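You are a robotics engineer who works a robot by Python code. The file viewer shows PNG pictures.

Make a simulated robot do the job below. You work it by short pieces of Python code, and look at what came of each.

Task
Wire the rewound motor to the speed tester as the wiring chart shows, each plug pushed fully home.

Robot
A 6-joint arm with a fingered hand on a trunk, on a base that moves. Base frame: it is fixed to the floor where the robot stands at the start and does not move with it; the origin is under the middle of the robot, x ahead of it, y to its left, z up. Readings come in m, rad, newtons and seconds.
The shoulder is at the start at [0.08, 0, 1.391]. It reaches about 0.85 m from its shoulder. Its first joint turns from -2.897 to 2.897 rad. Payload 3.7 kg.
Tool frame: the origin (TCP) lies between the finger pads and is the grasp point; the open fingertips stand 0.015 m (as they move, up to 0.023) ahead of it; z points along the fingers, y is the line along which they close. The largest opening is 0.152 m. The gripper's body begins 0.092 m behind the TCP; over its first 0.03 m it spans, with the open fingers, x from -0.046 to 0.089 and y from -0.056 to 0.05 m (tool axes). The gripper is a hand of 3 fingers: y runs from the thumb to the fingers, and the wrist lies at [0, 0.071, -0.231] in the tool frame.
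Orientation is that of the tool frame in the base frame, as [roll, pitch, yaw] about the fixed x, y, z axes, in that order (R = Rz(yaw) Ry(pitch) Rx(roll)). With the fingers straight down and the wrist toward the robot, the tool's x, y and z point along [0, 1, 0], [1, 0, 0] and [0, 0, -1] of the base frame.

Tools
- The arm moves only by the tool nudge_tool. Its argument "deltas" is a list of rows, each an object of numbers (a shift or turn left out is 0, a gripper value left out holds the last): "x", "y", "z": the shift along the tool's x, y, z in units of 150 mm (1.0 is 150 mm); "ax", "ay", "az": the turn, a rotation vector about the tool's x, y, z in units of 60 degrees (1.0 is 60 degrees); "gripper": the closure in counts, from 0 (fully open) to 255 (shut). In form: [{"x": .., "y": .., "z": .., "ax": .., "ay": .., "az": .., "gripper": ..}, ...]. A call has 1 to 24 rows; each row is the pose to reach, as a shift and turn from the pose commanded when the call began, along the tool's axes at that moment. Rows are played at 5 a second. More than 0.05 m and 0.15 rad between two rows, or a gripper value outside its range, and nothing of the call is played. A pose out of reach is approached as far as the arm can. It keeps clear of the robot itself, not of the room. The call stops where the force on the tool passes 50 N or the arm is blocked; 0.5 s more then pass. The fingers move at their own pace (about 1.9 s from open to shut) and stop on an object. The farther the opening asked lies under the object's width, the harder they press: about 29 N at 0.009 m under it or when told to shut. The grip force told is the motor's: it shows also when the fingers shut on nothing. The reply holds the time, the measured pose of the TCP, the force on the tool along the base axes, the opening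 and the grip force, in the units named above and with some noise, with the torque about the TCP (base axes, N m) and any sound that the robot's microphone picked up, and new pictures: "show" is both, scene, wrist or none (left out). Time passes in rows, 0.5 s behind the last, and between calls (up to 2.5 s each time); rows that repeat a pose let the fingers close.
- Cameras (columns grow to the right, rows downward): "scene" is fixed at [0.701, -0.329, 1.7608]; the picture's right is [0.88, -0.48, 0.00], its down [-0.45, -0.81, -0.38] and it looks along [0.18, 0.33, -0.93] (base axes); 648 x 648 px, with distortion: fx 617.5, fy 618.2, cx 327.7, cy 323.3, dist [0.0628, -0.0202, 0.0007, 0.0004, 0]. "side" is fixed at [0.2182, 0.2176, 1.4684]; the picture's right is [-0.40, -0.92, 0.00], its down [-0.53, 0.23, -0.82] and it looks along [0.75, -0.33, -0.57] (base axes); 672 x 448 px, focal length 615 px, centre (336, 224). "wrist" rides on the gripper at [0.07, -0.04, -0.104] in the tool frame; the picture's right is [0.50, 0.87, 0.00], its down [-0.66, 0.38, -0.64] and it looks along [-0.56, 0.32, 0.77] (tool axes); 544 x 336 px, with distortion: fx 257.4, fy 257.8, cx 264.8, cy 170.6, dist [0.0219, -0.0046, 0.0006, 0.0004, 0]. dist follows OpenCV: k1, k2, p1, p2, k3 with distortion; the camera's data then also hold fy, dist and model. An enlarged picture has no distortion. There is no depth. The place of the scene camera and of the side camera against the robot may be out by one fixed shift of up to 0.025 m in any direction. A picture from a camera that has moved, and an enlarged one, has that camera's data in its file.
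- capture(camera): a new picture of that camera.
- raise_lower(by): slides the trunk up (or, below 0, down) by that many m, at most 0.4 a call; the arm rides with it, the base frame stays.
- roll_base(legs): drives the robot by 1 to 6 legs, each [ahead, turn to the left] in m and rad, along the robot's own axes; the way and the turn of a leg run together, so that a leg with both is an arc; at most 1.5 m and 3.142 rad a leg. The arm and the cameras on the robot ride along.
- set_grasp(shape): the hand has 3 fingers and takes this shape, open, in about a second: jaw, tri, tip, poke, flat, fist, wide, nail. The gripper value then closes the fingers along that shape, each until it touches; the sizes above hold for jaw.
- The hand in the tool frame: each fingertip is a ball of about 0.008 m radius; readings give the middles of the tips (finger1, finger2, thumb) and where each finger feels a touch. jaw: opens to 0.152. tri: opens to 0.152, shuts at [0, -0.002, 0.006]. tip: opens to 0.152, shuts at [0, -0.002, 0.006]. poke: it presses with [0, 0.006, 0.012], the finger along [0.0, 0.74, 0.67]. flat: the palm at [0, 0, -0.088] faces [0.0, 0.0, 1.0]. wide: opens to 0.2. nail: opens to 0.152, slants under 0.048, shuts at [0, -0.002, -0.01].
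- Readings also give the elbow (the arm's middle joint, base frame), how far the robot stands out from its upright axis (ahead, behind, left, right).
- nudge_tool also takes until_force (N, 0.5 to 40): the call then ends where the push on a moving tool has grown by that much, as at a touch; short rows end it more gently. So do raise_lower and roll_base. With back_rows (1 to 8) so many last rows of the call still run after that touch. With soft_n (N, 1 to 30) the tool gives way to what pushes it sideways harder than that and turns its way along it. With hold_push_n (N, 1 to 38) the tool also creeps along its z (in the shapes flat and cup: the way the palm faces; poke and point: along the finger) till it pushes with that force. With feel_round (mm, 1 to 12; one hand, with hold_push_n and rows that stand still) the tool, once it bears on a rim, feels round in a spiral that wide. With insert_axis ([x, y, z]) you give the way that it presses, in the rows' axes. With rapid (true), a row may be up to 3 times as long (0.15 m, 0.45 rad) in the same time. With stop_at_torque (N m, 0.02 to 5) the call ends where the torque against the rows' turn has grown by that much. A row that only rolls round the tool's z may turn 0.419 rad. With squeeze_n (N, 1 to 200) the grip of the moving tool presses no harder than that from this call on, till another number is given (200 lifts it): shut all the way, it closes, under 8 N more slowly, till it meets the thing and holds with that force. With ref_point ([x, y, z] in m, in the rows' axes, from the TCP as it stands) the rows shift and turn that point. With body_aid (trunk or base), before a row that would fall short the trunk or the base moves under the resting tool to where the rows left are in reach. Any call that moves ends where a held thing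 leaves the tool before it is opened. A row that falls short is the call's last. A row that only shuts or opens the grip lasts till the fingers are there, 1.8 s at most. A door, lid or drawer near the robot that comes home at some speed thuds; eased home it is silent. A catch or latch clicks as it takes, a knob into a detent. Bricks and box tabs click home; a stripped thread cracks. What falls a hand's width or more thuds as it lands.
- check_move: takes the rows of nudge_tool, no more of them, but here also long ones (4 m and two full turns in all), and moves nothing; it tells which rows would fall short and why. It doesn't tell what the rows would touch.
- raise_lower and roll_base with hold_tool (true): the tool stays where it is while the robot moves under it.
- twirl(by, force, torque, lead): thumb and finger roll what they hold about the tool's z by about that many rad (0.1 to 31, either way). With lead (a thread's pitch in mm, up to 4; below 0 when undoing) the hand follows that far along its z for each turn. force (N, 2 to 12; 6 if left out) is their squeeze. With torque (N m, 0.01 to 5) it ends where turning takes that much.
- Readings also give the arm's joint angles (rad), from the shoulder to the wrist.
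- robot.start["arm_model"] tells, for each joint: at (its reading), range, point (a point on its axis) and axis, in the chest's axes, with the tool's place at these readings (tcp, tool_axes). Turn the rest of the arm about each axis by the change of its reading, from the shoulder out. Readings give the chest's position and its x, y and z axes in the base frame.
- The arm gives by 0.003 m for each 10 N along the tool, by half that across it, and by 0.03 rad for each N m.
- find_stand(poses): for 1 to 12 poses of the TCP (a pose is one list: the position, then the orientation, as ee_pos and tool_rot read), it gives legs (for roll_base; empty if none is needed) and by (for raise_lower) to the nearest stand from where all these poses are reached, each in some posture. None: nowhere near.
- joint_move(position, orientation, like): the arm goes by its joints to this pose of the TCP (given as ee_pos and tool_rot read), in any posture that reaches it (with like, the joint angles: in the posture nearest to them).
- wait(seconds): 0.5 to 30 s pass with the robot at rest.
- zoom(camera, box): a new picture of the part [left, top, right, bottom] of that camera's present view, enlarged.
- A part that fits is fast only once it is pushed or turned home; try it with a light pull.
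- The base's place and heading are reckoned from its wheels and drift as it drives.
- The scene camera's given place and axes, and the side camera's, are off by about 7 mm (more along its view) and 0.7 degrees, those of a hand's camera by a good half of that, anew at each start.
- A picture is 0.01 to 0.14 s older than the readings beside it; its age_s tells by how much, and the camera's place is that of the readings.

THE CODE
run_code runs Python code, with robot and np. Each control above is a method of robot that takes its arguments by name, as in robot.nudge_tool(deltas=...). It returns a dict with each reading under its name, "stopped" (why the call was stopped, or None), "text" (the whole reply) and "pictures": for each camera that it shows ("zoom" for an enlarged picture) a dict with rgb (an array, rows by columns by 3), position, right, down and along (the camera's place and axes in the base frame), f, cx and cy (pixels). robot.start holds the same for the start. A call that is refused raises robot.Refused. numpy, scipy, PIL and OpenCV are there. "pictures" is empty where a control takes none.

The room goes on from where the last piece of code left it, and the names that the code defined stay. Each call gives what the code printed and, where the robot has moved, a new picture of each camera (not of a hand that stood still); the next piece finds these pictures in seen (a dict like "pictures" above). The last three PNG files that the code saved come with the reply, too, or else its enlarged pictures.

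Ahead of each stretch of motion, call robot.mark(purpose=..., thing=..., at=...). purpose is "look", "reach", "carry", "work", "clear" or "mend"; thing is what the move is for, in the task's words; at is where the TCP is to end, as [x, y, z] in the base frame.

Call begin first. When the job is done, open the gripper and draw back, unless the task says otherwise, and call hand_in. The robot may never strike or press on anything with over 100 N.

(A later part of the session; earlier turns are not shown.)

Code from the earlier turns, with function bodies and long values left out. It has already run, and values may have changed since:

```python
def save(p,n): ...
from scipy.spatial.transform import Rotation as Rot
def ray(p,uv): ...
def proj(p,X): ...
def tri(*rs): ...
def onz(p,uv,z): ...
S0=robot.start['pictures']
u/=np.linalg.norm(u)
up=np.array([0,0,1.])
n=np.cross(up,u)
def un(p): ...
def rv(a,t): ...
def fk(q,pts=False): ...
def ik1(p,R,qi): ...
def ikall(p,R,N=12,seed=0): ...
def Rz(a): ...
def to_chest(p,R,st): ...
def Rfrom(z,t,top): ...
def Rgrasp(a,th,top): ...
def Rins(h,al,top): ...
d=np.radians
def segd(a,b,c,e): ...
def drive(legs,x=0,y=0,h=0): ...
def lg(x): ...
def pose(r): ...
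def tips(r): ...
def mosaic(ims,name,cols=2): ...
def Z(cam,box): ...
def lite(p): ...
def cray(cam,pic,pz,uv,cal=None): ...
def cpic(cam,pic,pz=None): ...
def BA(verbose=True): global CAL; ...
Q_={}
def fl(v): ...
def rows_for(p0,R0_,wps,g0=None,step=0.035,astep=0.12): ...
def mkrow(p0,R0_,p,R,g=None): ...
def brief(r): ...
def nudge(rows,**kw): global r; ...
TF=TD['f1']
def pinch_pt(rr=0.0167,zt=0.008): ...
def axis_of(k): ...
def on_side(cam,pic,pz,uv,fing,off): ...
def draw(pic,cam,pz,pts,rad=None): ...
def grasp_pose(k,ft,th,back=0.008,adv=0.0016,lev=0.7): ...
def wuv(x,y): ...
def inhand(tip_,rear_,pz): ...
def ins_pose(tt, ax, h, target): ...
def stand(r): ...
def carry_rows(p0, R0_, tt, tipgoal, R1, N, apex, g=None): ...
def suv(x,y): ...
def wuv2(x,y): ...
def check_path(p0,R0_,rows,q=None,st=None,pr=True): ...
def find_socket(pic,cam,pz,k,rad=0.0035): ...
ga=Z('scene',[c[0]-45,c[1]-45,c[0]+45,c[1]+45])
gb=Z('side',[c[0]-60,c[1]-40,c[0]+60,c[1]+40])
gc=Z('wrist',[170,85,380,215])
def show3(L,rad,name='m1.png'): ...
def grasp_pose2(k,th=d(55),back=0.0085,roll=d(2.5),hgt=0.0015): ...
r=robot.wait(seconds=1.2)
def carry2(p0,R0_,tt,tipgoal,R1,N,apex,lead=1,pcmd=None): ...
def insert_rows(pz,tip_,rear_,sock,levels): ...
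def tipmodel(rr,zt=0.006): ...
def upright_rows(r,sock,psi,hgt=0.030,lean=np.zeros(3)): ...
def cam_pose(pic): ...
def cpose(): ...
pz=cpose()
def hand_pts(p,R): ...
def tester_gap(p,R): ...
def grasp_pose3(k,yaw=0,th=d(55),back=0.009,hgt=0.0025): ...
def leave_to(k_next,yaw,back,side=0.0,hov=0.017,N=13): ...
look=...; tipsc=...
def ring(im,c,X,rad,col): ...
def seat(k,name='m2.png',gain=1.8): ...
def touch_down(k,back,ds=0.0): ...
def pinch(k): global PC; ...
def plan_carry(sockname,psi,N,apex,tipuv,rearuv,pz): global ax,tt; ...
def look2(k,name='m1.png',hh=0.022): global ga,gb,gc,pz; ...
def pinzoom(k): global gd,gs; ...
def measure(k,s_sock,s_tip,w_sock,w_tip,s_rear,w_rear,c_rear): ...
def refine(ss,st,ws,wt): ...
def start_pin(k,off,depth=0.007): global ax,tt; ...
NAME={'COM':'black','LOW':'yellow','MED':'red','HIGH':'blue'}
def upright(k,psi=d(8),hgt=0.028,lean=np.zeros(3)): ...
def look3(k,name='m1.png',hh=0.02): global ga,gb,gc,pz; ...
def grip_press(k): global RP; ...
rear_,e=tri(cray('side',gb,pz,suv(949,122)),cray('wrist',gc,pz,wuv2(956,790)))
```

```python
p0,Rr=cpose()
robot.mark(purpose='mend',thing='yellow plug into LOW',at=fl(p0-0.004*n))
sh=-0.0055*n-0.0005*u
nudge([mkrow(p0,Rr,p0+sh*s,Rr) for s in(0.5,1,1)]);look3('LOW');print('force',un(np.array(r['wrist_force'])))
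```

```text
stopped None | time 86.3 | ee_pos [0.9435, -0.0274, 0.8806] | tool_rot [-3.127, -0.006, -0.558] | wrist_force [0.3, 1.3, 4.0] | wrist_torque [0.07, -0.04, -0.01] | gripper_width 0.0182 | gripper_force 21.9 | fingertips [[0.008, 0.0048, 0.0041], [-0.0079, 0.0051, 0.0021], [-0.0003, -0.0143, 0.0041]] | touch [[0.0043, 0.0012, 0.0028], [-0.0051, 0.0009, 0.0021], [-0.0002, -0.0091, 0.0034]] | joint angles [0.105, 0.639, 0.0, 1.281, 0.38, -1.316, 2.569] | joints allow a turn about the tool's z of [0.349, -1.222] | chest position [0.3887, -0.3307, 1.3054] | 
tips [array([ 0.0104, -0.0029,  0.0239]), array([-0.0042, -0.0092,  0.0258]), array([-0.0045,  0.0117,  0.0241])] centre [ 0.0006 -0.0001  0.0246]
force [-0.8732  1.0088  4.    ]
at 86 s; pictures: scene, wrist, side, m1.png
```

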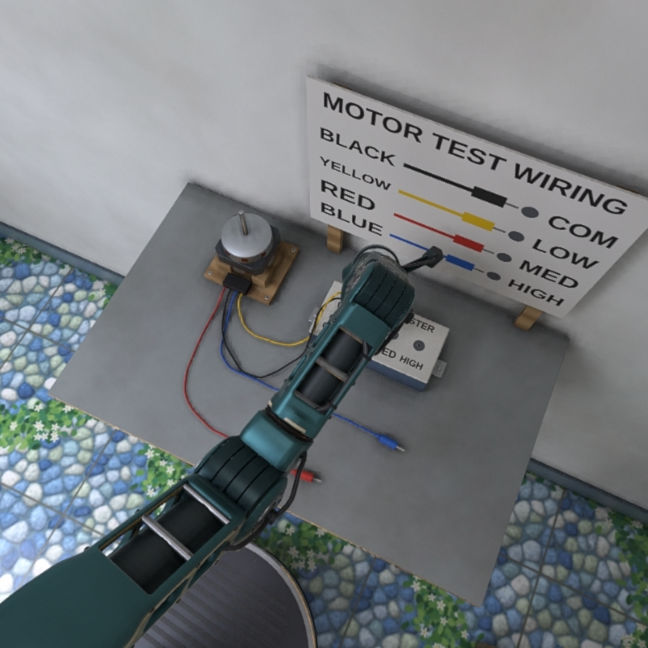

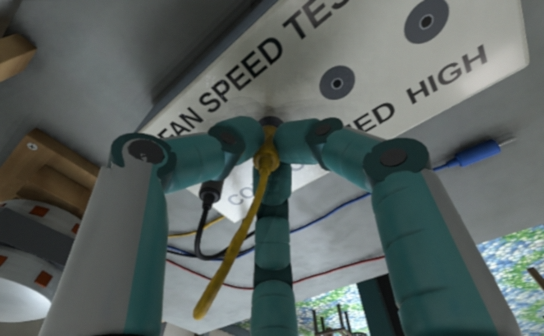

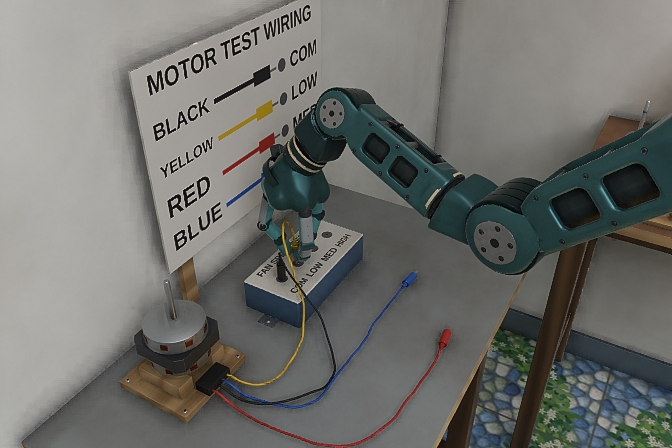

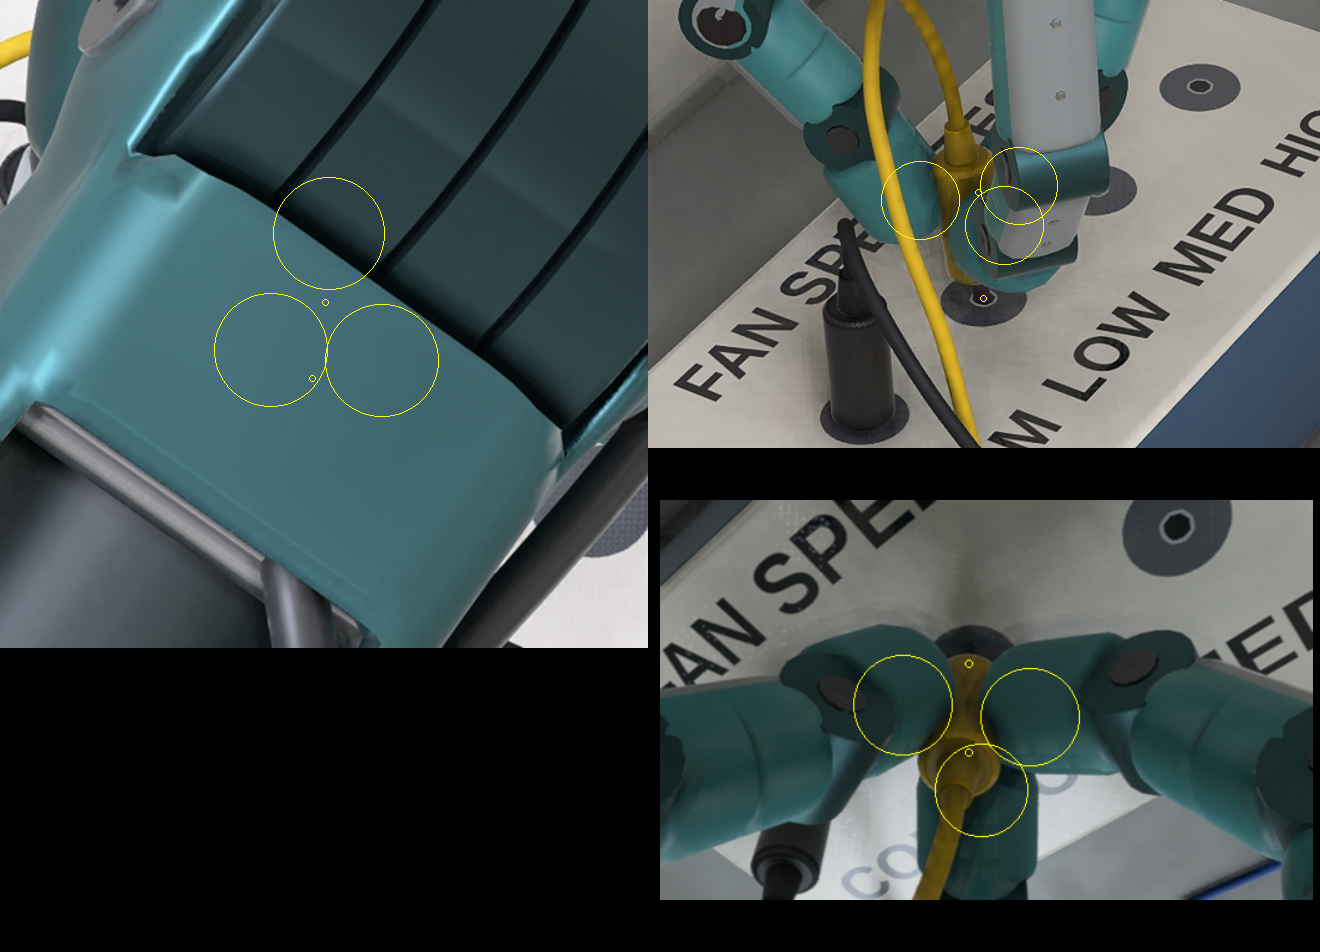

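```python
rear_,e=tri(cray('side',gb,pz,suv(957,127)),cray('wrist',gc,pz,wuv2(957,792)));print(un(rear_-Q_['LOW']),e)
v=rear_-Q_['LOW'];v/=np.linalg.norm(v);w=np.cross(v,up);print(np.degrees(np.linalg.norm(w)))
p0,Rr=cpose();c0=Q_['LOW']-0.002*up
rows=[]
for s,dz in [(0.5,0),(1,0),(1,0.002),(1,0.005),(1,0.008),(1,0.011),(1,0.014),(1,0.016)]:
    Qr=Rot.from_rotvec(w*s*0.9).as_matrix()
    rows.append(mkrow(p0,Rr,c0+Qr@(p0-c0)-dz*up-0.15*dz*n,Qr@Rr))
robot.mark(purpose='work',thing='yellow plug into LOW',at=fl(p0-0.007*up-0.002*n))
nudge(rows,until_force=18);look3('LOW');print('force',un(np.array(r['wrist_force'])),'went',un(pz[0]-p0))
```

```text
[0.0005 0.0045 0.0427] [np.float64(0.0005607452545548204), np.float64(0.0005607452545548928)]
6.059210886527729
stopped None | time 88.1 | ee_pos [0.9399, -0.0305, 0.8716] | tool_rot [-3.037, -0.055, -0.556] | wrist_force [2.2, 2.3, 16.9] | wrist_torque [0.12, -0.04, 0.03] | gripper_width 0.0185 | gripper_force 22.0 | fingertips [[0.0081, 0.0049, 0.0022], [-0.0079, 0.0051, 0.0021], [-0.0003, -0.0143, 0.0041]] | touch [[0.0033, 0.0011, 0.0027], [-0.0039, 0.0014, 0.0034], [0.0, -0.0087, 0.0039]] | joint angles [0.11, 0.545, 0.0, 1.388, 0.403, -1.234, 2.529] | joints allow a turn about the tool's z of [0.349, -1.571] | chest position [0.3872, -0.3339, 1.307] | heard snap | 
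tips [array([ 0.0105, -0.0063,  0.0165]), array([-0.0042, -0.0125,  0.0157]), array([-0.0045,  0.0085,  0.0162])] centre [ 0.0006 -0.0034  0.0161]
force [-0.5607  3.133  16.9   ] went [-0.     -0.0036 -0.0092]
at 88 s; pictures: scene, wrist, side, m1.png
```

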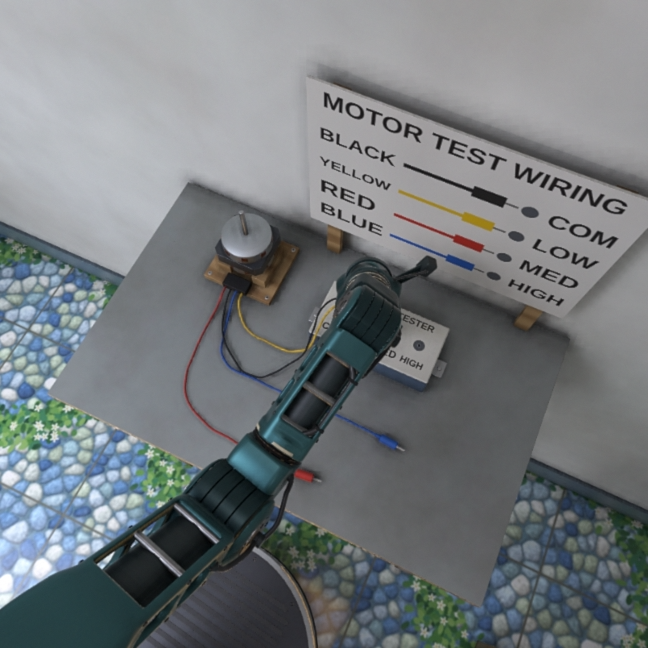

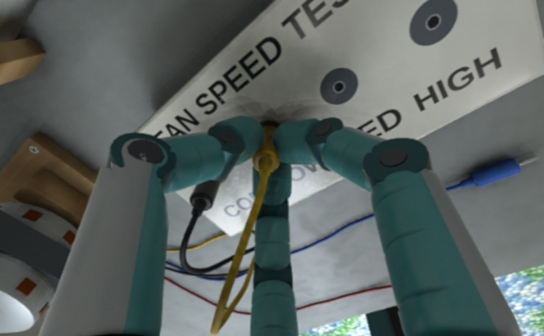

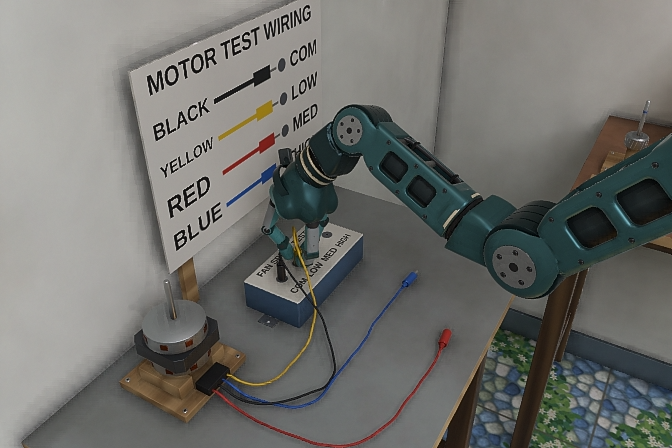

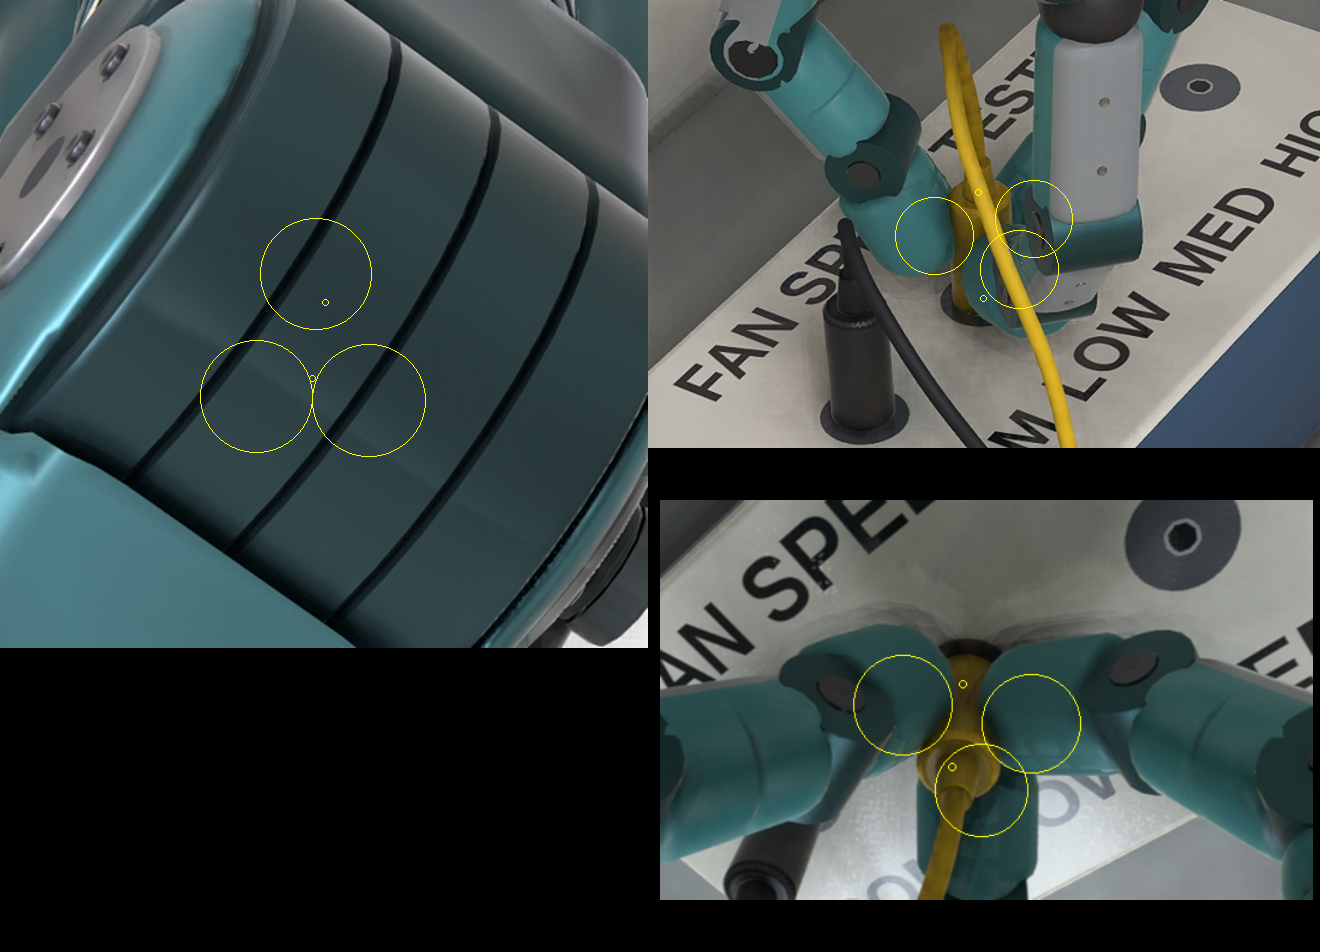

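```python
def pull_test(k,dn=0.0):
    p0,Rr=cpose();f0=r['wrist_force'][2]
    robot.mark(purpose='work',thing=NAME[k]+' plug, light pull',at=fl(p0+0.001*up))
    top=0.0008*f0+0.004
    rows=[mkrow(p0,Rr,p0+top*s*up+dn*min(1,s/0.7)*n,Rr) for s in(0.25,0.5,0.65,0.75,0.84,0.92,1)]
    nudge(rows,until_force=float(f0+2.8));look3(k);print('went',un(pz[0]-p0),'force',un(np.array(r['wrist_force'])))
pull_test('LOW',0.004)
```

```text
stopped None | time 89.8 | ee_pos [0.9402, -0.0298, 0.8747] | tool_rot [-3.058, -0.047, -0.553] | wrist_force [-0.3, -0.7, -2.1] | wrist_torque [-0.01, 0.01, 0.0] | gripper_width 0.0177 | gripper_force 22.4 | fingertips [[0.0086, 0.0057, 0.0041], [-0.0079, 0.0051, 0.0034], [-0.0003, -0.0143, 0.0041]] | touch [[0.0043, 0.0006, 0.0025], [-0.0047, 0.001, 0.0024], [0.0003, -0.0091, 0.0035]] | joint angles [0.108, 0.559, 0.0, 1.386, 0.396, -1.264, 2.543] | joints allow a turn about the tool's z of [0.349, -1.745] | chest position [0.3892, -0.3322, 1.3054] | 
tips [array([ 0.0118, -0.0062,  0.0165]), array([-0.0038, -0.0119,  0.0165]), array([-0.004 ,  0.0089,  0.0177])] centre [ 0.0013 -0.003   0.0169]
went [0.0005 0.0005 0.0018] force [ 0.3885 -0.655  -2.1   ]
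at 90 s; pictures: scene, wrist, side, m1.png
```

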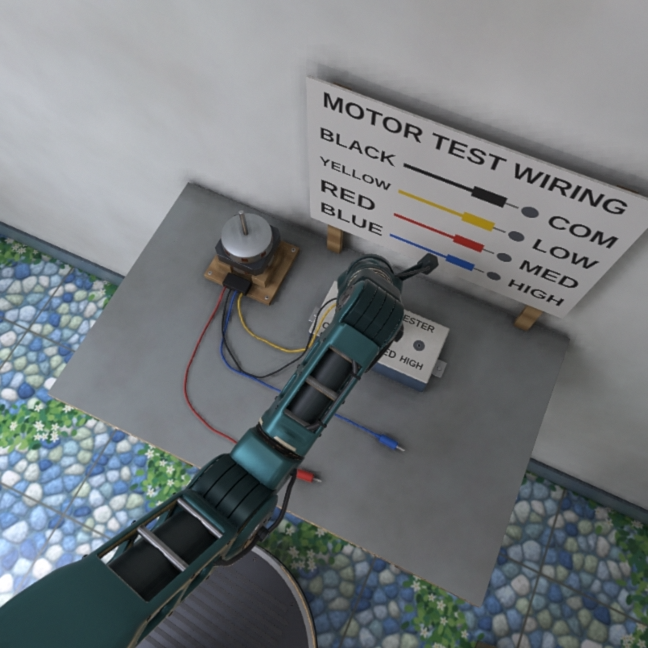

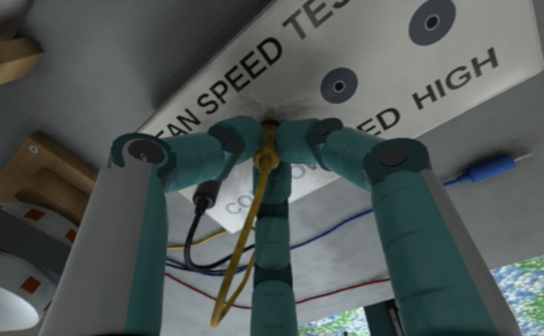

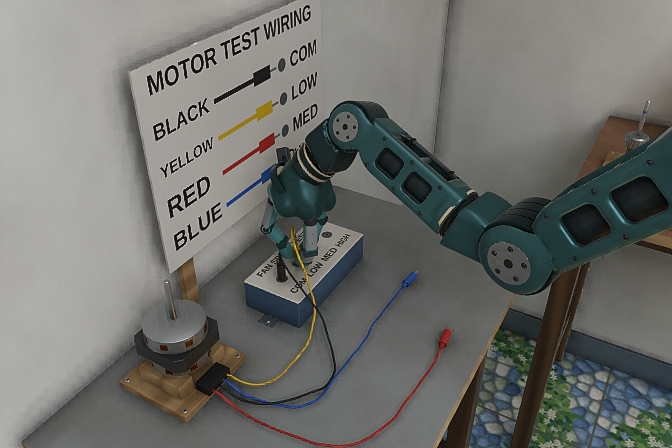

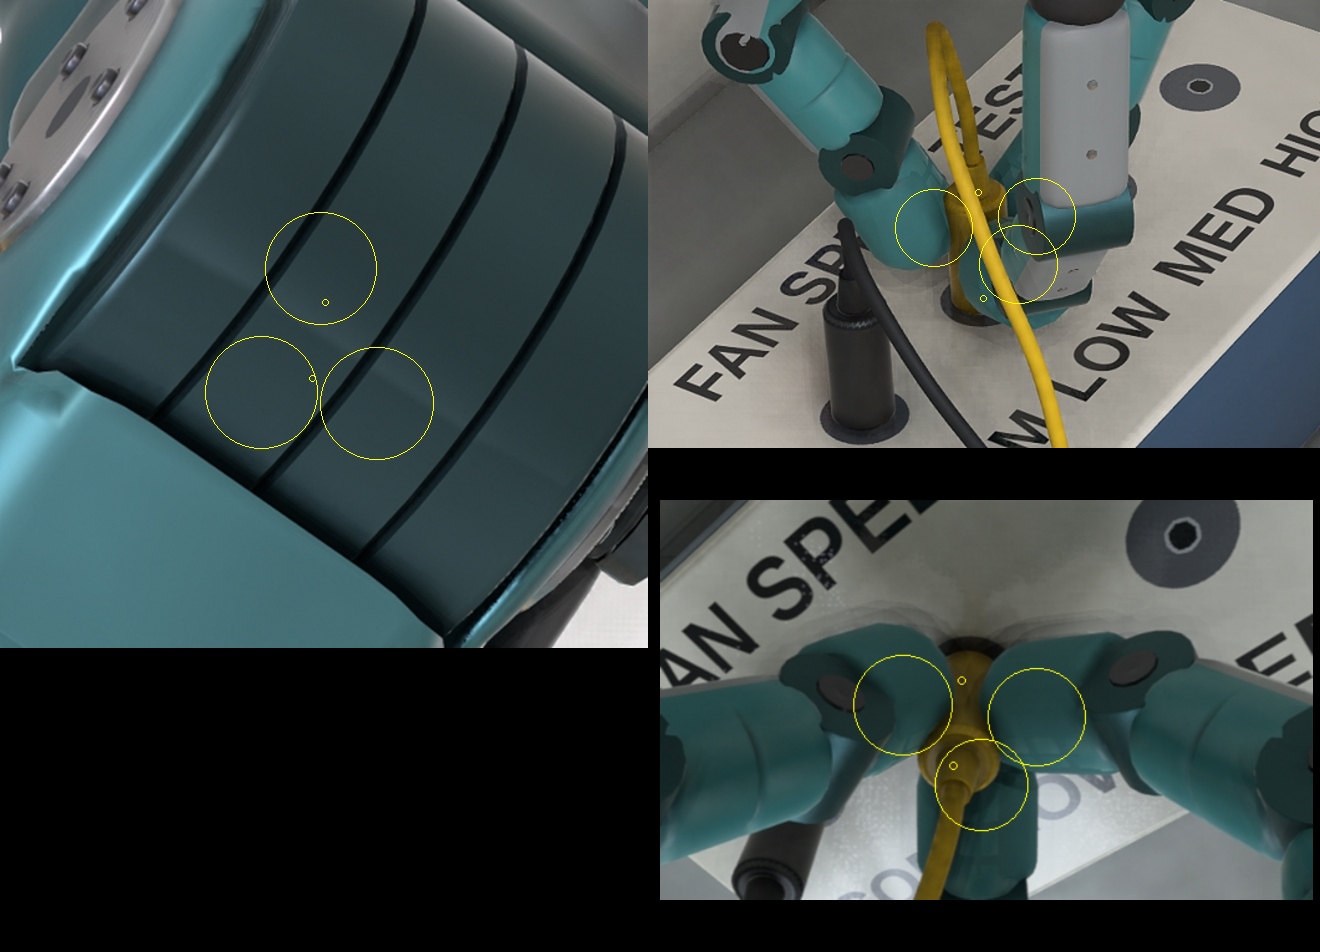

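```python
def leave_to(k_next,yaw,back,o1,o2,hov=0.017,N=14,w0=2):
    p0,Rr=cpose();pg,Rg,a=grasp_pose3(k_next,yaw,back=back);pe=pg+hov*up
    rvv=Rot.from_matrix(Rr.T@Rg).as_rotvec();tdir=Rr@TF;tdir[2]=0
    path=[(p0,Rr,215),(p0,Rr,202),(p0+0.008*up+0.001*tdir,Rr,200),(p0+0.024*up+0.006*tdir,Rr,200)]
    b0=p0+0.024*up+0.006*tdir;b1=b0+o1;b2=pe+o2;b3=pe
    for i in range(1,N+1):
        s=i/N;s=s*(1.25-0.25*s*s)
        X=(1-s)**3*b0+3*s*(1-s)**2*b1+3*s*s*(1-s)*b2+s**3*b3
        w=np.clip((i-w0)/(N-2-w0),0,1)
        path.append((X,Rr@Rot.from_rotvec(rvv*w).as_matrix(),200 if i<3 else (210 if i<4 else 220)))
    return [mkrow(p0,Rr,p,R,g) for p,R,g in path],path,pg
def W(a_,b_,c_): return a_*u+b_*n+c_*up
ARCH=[W(0.56,0.742,0.925),W(0.545,0.73,0.93),W(0.53,0.71,0.905),W(0.52,0.69,0.87),W(0.51,0.66,0.83),W(0.533,0.746,0.89),W(0.52,0.74,0.90)]
def arch_gap(p,R): return min(np.linalg.norm(X-A)-w for X,w in hand_pts(p,R) for A in ARCH)
rows,path,pg=leave_to('red',0,0.0085,W(0.06,0,0.08),W(0.02,-0.01,0.13))
gaps=[round(float(tester_gap(p,R)),3) for p,R,g in path];print(gaps);print([round(float(arch_gap(p,R)),3) for p,R,g in path]);print([un(p).round(3) for p,R,g in path])
mx=check_path(*path[0][:2],rows)
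ck=robot.check_move(deltas=rows)['text'];print(ck)
if mx<0.835 and 'every row is in reach' in ck and min(gaps[2:])>0.004 and min(arch_gap(p,R) for p,R,g in path[5:])>0.01:
    robot.mark(purpose='reach',thing='red plug',at=fl(pg))
    nudge(rows);look('red');seat('LOW')
```

```text
[0.003, 0.003, 0.011, 0.027, 0.046, 0.061, 0.071, 0.078, 0.086, 0.098, 0.113, 0.123, 0.129, 0.134, 0.139, 0.142, 0.144, 0.139]
[0.007, 0.007, 0.009, 0.018, 0.022, 0.028, 0.039, 0.054, 0.066, 0.081, 0.098, 0.11, 0.12, 0.121, 0.118, 0.115, 0.114, 0.111]
[array([0.578, 0.742, 0.872]), array([0.578, 0.742, 0.872]), array([0.579, 0.741, 0.88 ]), array([0.584, 0.741, 0.896]), array([0.597, 0.735, 0.915]), array([0.607, 0.72 , 0.93 ]), array([0.612, 0.697, 0.941]), array([0.614, 0.67 , 0.946]), array([0.614, 0.64 , 0.948]), array([0.612, 0.61 , 0.945]), array([0.608, 0.582, 0.938]), array([0.604, 0.556, 0.928]), array([0.599, 0.536, 0.915]), array([0.594, 0.519, 0.901]), array([0.59 , 0.508, 0.885]), array([0.586, 0.501, 0.868]), array([0.583, 0.498, 0.852]), array([0.581, 0.498, 0.837])]
0 [0.5778 0.7416 0.8722] [ 0.11  0.56  0.    1.38  0.4  -1.26  2.54] 0.0 cam [0.6368 0.8071 1.0016]
3 [0.5837 0.7408 0.8962] [ 0.12  0.58  0.    1.44  0.4  -1.33  2.56] 0.0 cam [0.6427 0.8063 1.0256]
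6 [0.6121 0.6971 0.9405] [ 0.16  0.53  0.    1.72  0.35 -1.58  2.55] 0.0 cam [0.6569 0.7648 1.0744]
9 [0.6116 0.6099 0.9446] [ 0.05  0.31  0.    2.12  0.1  -1.75  2.41] 0.0 cam [0.6123 0.6826 1.0833]
12 [0.599  0.5355 0.9153] [-0.17  0.01  0.    2.29 -0.23 -1.64  2.32] 0.0 cam [0.5556 0.6103 1.0459]
15 [0.5863 0.5013 0.8682] [-0.44 -0.17  0.    2.13 -0.58 -1.41  2.45] 0.0 cam [0.5031 0.5751 0.9784]
17 [0.5807 0.4984 0.8373] [-0.47 -0.19  0.    2.03 -0.61 -1.32  2.54] 0.0 cam [0.4975 0.5721 0.9475]
max cam n 0.807
every row is in reach
fingertips at the last pose, as now bent (base frame): [[0.751, -0.18, 0.848], [0.74, -0.18, 0.837], [0.754, -0.165, 0.834]]
stopped None | time 94.9 | ee_pos [0.7461, -0.1744, 0.8419] | tool_rot [2.52, -0.793, -0.012] | wrist_force [0.2, 0.9, 0.5] | wrist_torque [0.03, 0.01, -0.02] | gripper_width 0.021 | gripper_force 0.1 | fingertips [[0.0153, 0.0087, 0.0052], [-0.0163, 0.0087, 0.0067], [0.0, -0.0194, 0.007]] | joint angles [-0.468, -0.185, 0.0, 2.035, -0.614, -1.332, 2.534] | joints allow a turn about the tool's z of [0.349, -1.047] | chest position [0.3888, -0.3319, 1.3061] | 
tip 0.0065 -0.0021 0.0462
tip -0.0079 0.0136 0.0228
tip -0.0076 -0.0189 0.0228
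at 95 s; pictures: scene, wrist, side, m1.png, m2.png
```

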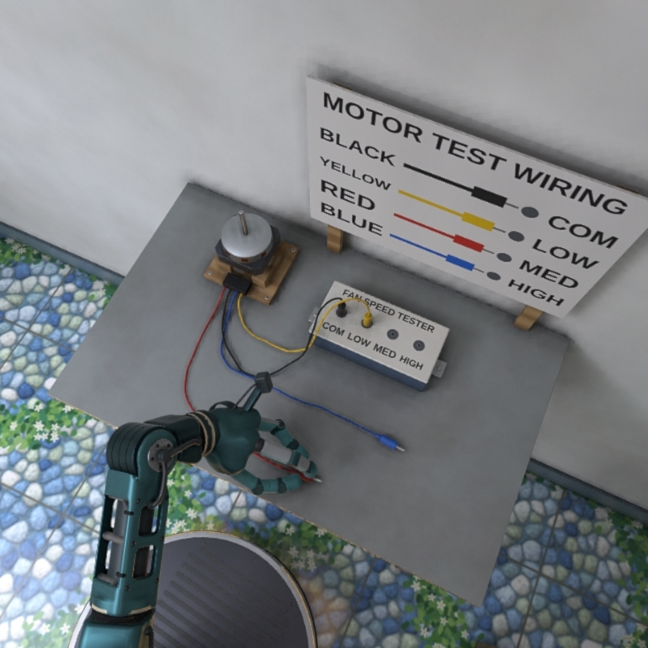

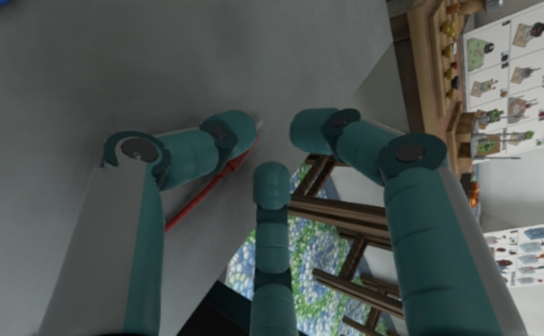

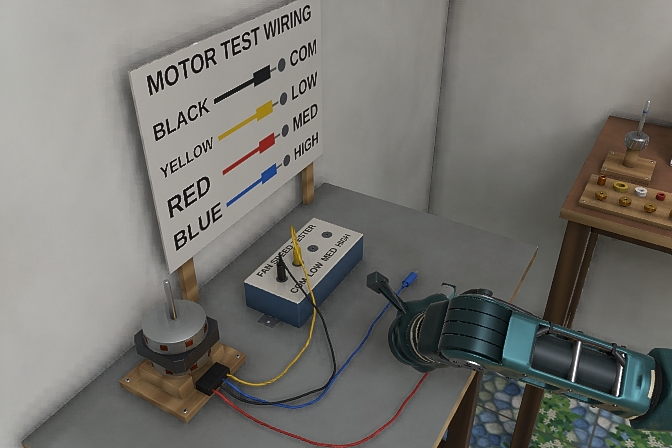

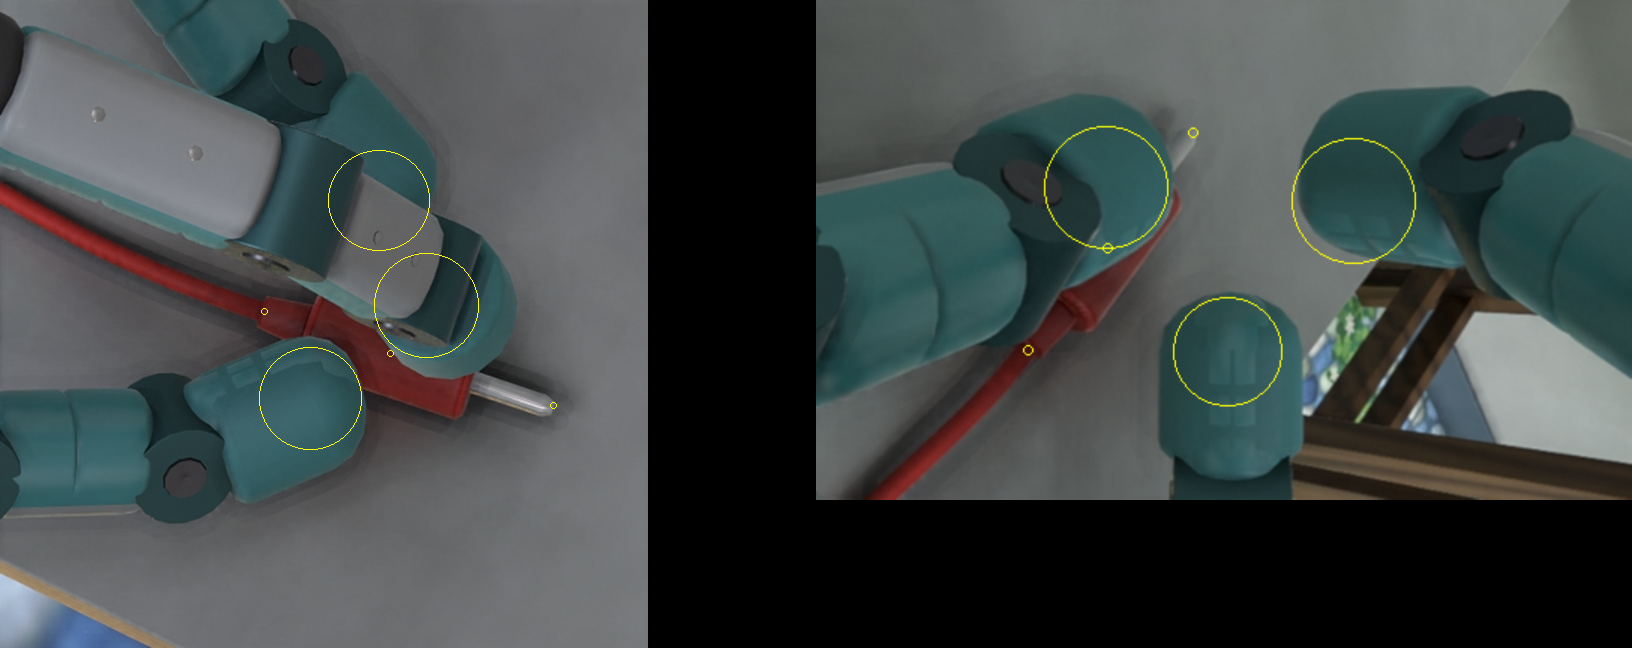

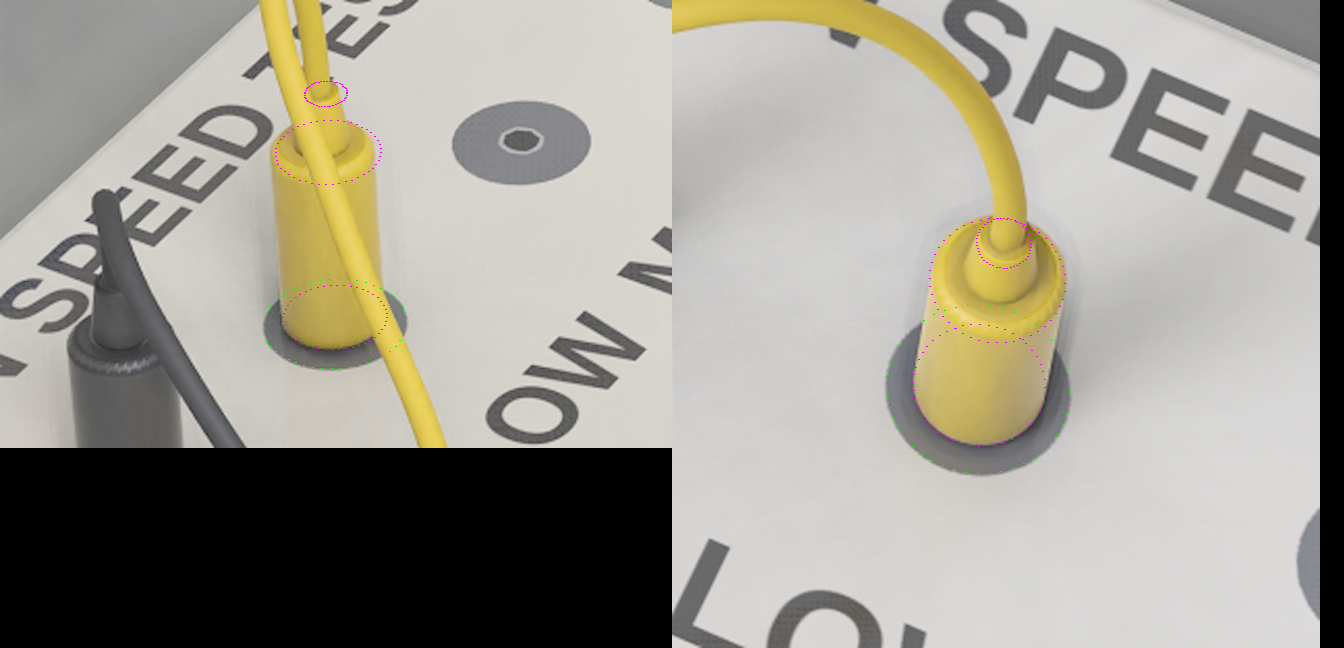

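```python
touch_down('red',0.008,0.0006)
```

```text
stopped stopped in row 9: the force on the tool changed by as much as was asked; the commanded pose now lies on the row's line, as far along as the tool got | time 97.4 | ee_pos [0.7445, -0.1756, 0.8188] | tool_rot [2.524, -0.797, -0.011] | wrist_force [-0.3, 0.0, 2.3] | wrist_torque [0.04, 0.01, 0.01] | gripper_width 0.0203 | gripper_force 0.0 | fingertips [[0.0153, 0.0087, 0.0052], [-0.0163, 0.0087, 0.0067], [-0.0006, -0.0184, 0.0062]] | touch [None, [-0.0227, 0.008, 0.0113], [-0.0047, -0.0192, 0.0148]] | joint angles [-0.469, -0.199, 0.0, 1.963, -0.63, -1.264, 2.588] | joints allow a turn about the tool's z of [0.175, -1.222] | chest position [0.3886, -0.3321, 1.306] | stopped in row 9 the force on the tool changed by as much as was asked; the commanded pose now lies on the row's line, as far along as the tool got | 
tip 0.0058 0.0021 0.0249
tip -0.0087 0.0178 0.0015
tip -0.0089 -0.0135 0.002
touch -0.0082 0.0203 -0.0059
touch -0.0041 -0.0122 -0.0062
at 97 s; pictures: scene, wrist, side, m1.png
```

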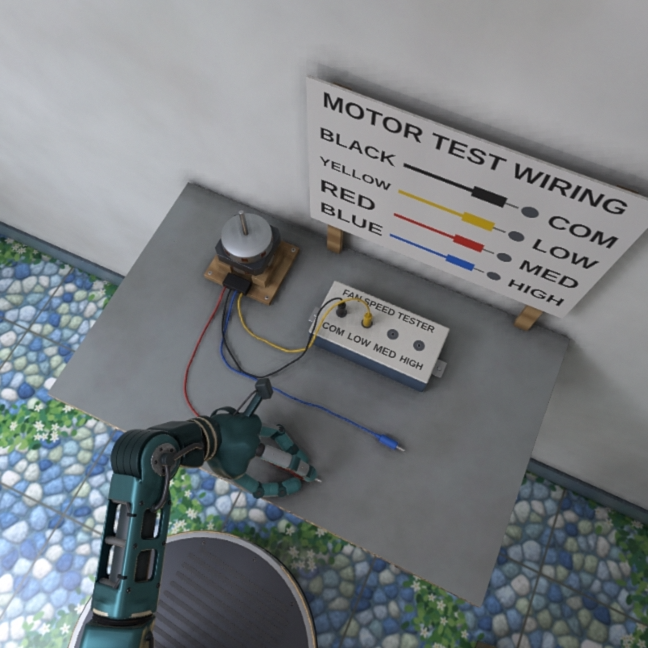

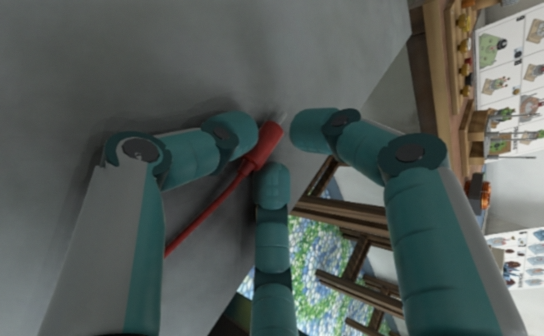

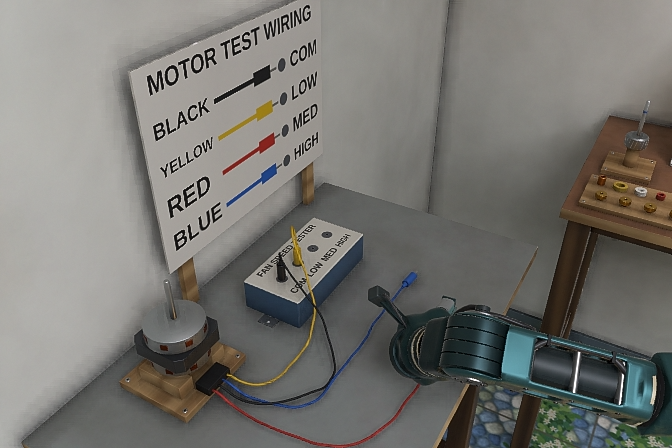

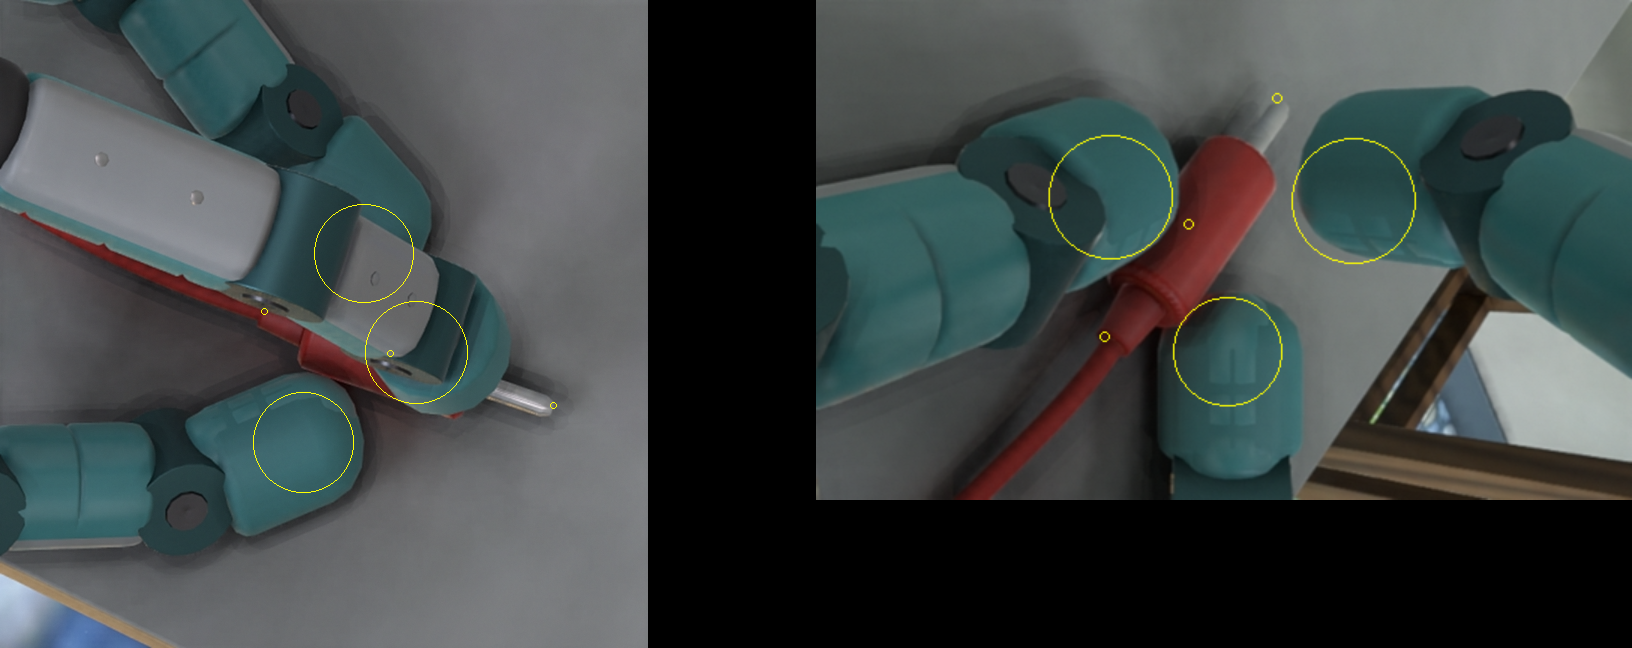

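```python
pinch('red')
```

```text
stopped None | time 98.6 | ee_pos [0.7441, -0.1767, 0.8164] | tool_rot [2.526, -0.8, -0.01] | wrist_force [0.2, 0.2, 7.7] | wrist_torque [0.03, 0.03, 0.0] | gripper_width 0.0173 | gripper_force 9.1 | fingertips [[0.0024, 0.0026, 0.0], [-0.0119, 0.007, 0.0039], [0.0002, -0.0138, 0.0043]] | touch [[-0.0022, 0.0011, 0.0068], [-0.0106, 0.0015, 0.0051], [-0.0042, -0.0108, 0.0084]] | joint angles [-0.473, -0.202, 0.0, 1.951, -0.635, -1.248, 2.599] | joints allow a turn about the tool's z of [0.175, -1.222] | chest position [0.3873, -0.3328, 1.3059] | 
tip -0.0079 0.0035 0.0125
tip -0.0105 0.0143 0.0018
tip -0.0101 -0.0097 0.0018
touch -0.005 0.0044 0.0047
touch -0.0104 0.0089 -0.0002
touch -0.0081 -0.005 -0.0024
at 99 s; pictures: scene, wrist, side, m1.png
```

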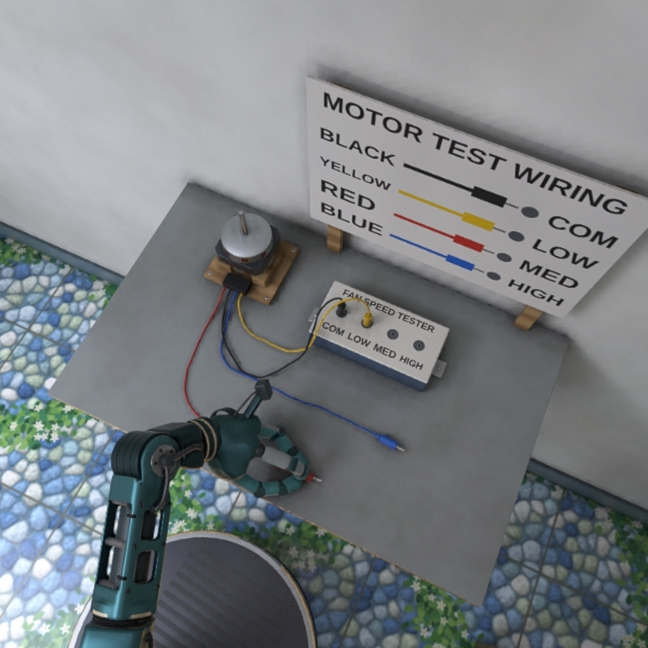

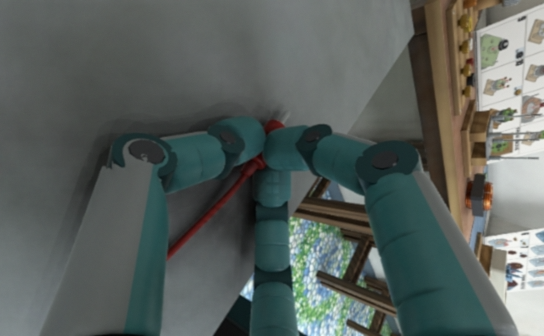

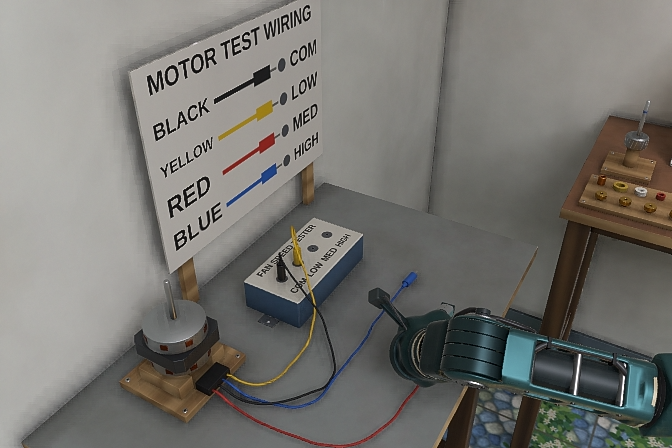

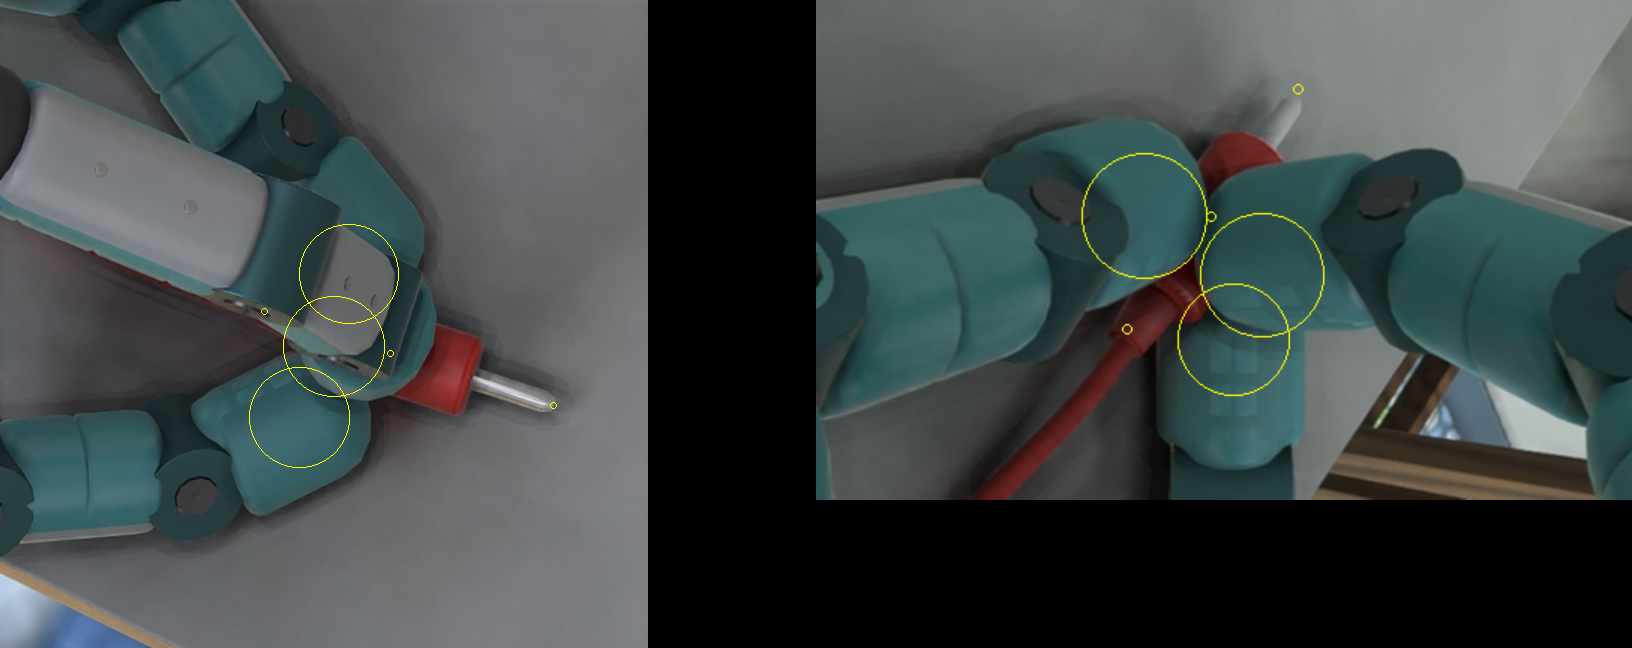

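```python
def carry_rows(p0,R0_,tt,tipgoal,R1,N,apex,bulge=0.0,lead=1):
    t0=p0+R0_@tt;rvv=Rot.from_matrix(R0_.T@R1).as_rotvec();rows=[];path=[]
    c1=t0+0.3*BULGE*u;c1[2]=apex;c2=tipgoal+BULGE*u;c2[2]=apex
    for i in range(1,N+1):
        s=i/N;s=0.6*s+0.4*(3*s*s-2*s**3)
        X=(1-s)**3*t0+3*s*(1-s)**2*c1+3*s*s*(1-s)*c2+s**3*tipgoal
        w=min(1,i/(N-LEAD));R=R0_@Rot.from_rotvec(rvv*w).as_matrix();p=X-R@tt
        rows.append(mkrow(p0,R0_,p,R));path.append((p,R,X))
    global LAST;LAST=path
    return rows,path
BULGE=0.025;LEAD=3
rows,pi_,ok=plan_carry('MED',d(5),15,0.92,((553,407),(1296,99)),((264,314),(1130,343)),pz)
ag=[round(float(arch_gap(p,R)),3) for p,R,X in LAST];print(ag)
if ok and min(ag)>0.012:
    robot.mark(purpose='carry',thing='red plug to MED',at=fl(pi_))
    nudge(rows,squeeze_n=7);look2('MED');pinzoom('MED')
```

```text
[ 0.7693 -0.2006  0.8062] [np.float64(0.0006122840662177881), np.float64(0.0006122840662178766)] [ 0.7347 -0.1655  0.8068] [np.float64(0.0007994809105093423), np.float64(0.0007994809105091525)] 0.04929283397008019
tip in tool [0.0117 0.0046 0.0365] axis [0.4844 0.2742 0.8308] alpha 33.81988736558849
tip [array([0.616, 0.503, 0.806]), array([0.616, 0.503, 0.812]), array([0.617, 0.505, 0.826]), array([0.618, 0.51 , 0.841]), array([0.62 , 0.52 , 0.856]), array([0.622, 0.536, 0.87 ]), array([0.625, 0.557, 0.882]), array([0.627, 0.582, 0.891]), array([0.629, 0.61 , 0.897]), array([0.631, 0.64 , 0.9  ]), array([0.632, 0.668, 0.9  ]), array([0.632, 0.693, 0.897]), array([0.631, 0.714, 0.892]), array([0.629, 0.73 , 0.885]), array([0.626, 0.74 , 0.877]), array([0.623, 0.746, 0.869]), array([0.62 , 0.747, 0.861])]
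[0.131, 0.134, 0.144, 0.139, 0.134, 0.129, 0.121, 0.109, 0.093, 0.081, 0.072, 0.062, 0.054, 0.045, 0.037, 0.029, 0.021]
0 [0.5792 0.4959 0.8166] [-0.48 -0.2   0.    1.95 -0.64 -1.25  2.6 ] 0.0 cam [0.4953 0.5685 0.927 ]
3 [0.5855 0.5038 0.8607] [-0.25 -0.15  0.    2.22 -0.28 -1.44  2.39] 0.0 cam [0.5348 0.5796 0.988 ]
6 [0.6016 0.5525 0.9126] [ 0.12  0.14  0.    2.24  0.23 -1.77  2.37] 0.0 cam [0.6063 0.6312 1.0478]
9 [0.6209 0.6364 0.9374] [ 0.33  0.47  0.    1.82  0.63 -1.75  2.51] 0.0 cam [0.6798 0.7156 1.059 ]
12 [0.6355 0.7116 0.9302] [ 0.43  0.73  0.    1.15  0.95 -1.52  2.44] 0.0 cam [0.7393 0.7887 1.0184]
15 [0.633  0.7431 0.9063] [ 0.43  0.9   0.    0.63  1.09 -1.36  2.22] 0.0 cam [0.7484 0.8189 0.9799]
16 [0.6299 0.7445 0.8987] [ 0.43  0.91  0.    0.59  1.1  -1.33  2.19] 0.0 cam [0.7453 0.8204 0.9723]
max cam n 0.82
every row is in reach
fingertips at the last pose, as now bent (base frame): [[0.974, -0.072, 0.896], [0.959, -0.069, 0.898], [0.979, -0.056, 0.898]]
[0.113, 0.114, 0.118, 0.12, 0.113, 0.101, 0.087, 0.076, 0.067, 0.06, 0.058, 0.06, 0.058, 0.056, 0.054]
stopped stopped in row 11: the held thing left the tool; the commanded pose is now the measured one | time 101.1 | ee_pos [0.8533, -0.1391, 0.9331] | tool_rot [-3.135, -0.065, -0.407] | wrist_force [0.3, -1.0, 1.7] | wrist_torque [0.0, -0.02, 0.0] | gripper_width 0.0117 | gripper_force 4.4 | fingertips [[0.0076, 0.0052, 0.0038], [-0.0078, 0.0055, 0.0036], [0.0002, -0.0108, 0.005]] | joint angles [0.276, 0.374, 0.0, 1.983, 0.515, -1.799, 2.475] | joints allow a turn about the tool's z of [0.524, -0.349] | chest position [0.3847, -0.3324, 1.306] | stopped in row 11 the held thing left the tool; the commanded pose is now the measured one | 
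Traceback (most recent call last):
  File "code62", line 16, in <module>
    nudge(rows,squeeze_n=7);look2('MED');pinzoom('MED')
                                         ~~~~~~~^^^^^^^
  File "code50", line 4, in pinzoom
    c=proj(cpic('wrist',seen['wrist'],pz),Q_[k]+0.005*up);gd=Z('wrist',[c[0]-32,c[1]-20,c[0]+32,c[1]+20])
                                                             ~^^^^^^^^^^^^^^^^^^^^^^^^^^^^^^^^^^^^^^^^^^^
  File "code10", line 8, in Z
    def Z(cam,box): return robot.zoom(camera=cam,box=[int(round(b)) for b in box])['pictures']['zoom']
                           ~~~~~~~~~~^^^^^^^^^^^^^^^^^^^^^^^^^^^^^^^^^^^^^^^^^^^^^
Refused: 52637067 is not a number from 0 to 544
at 101 s; pictures: scene, wrist, side, m1.png
```

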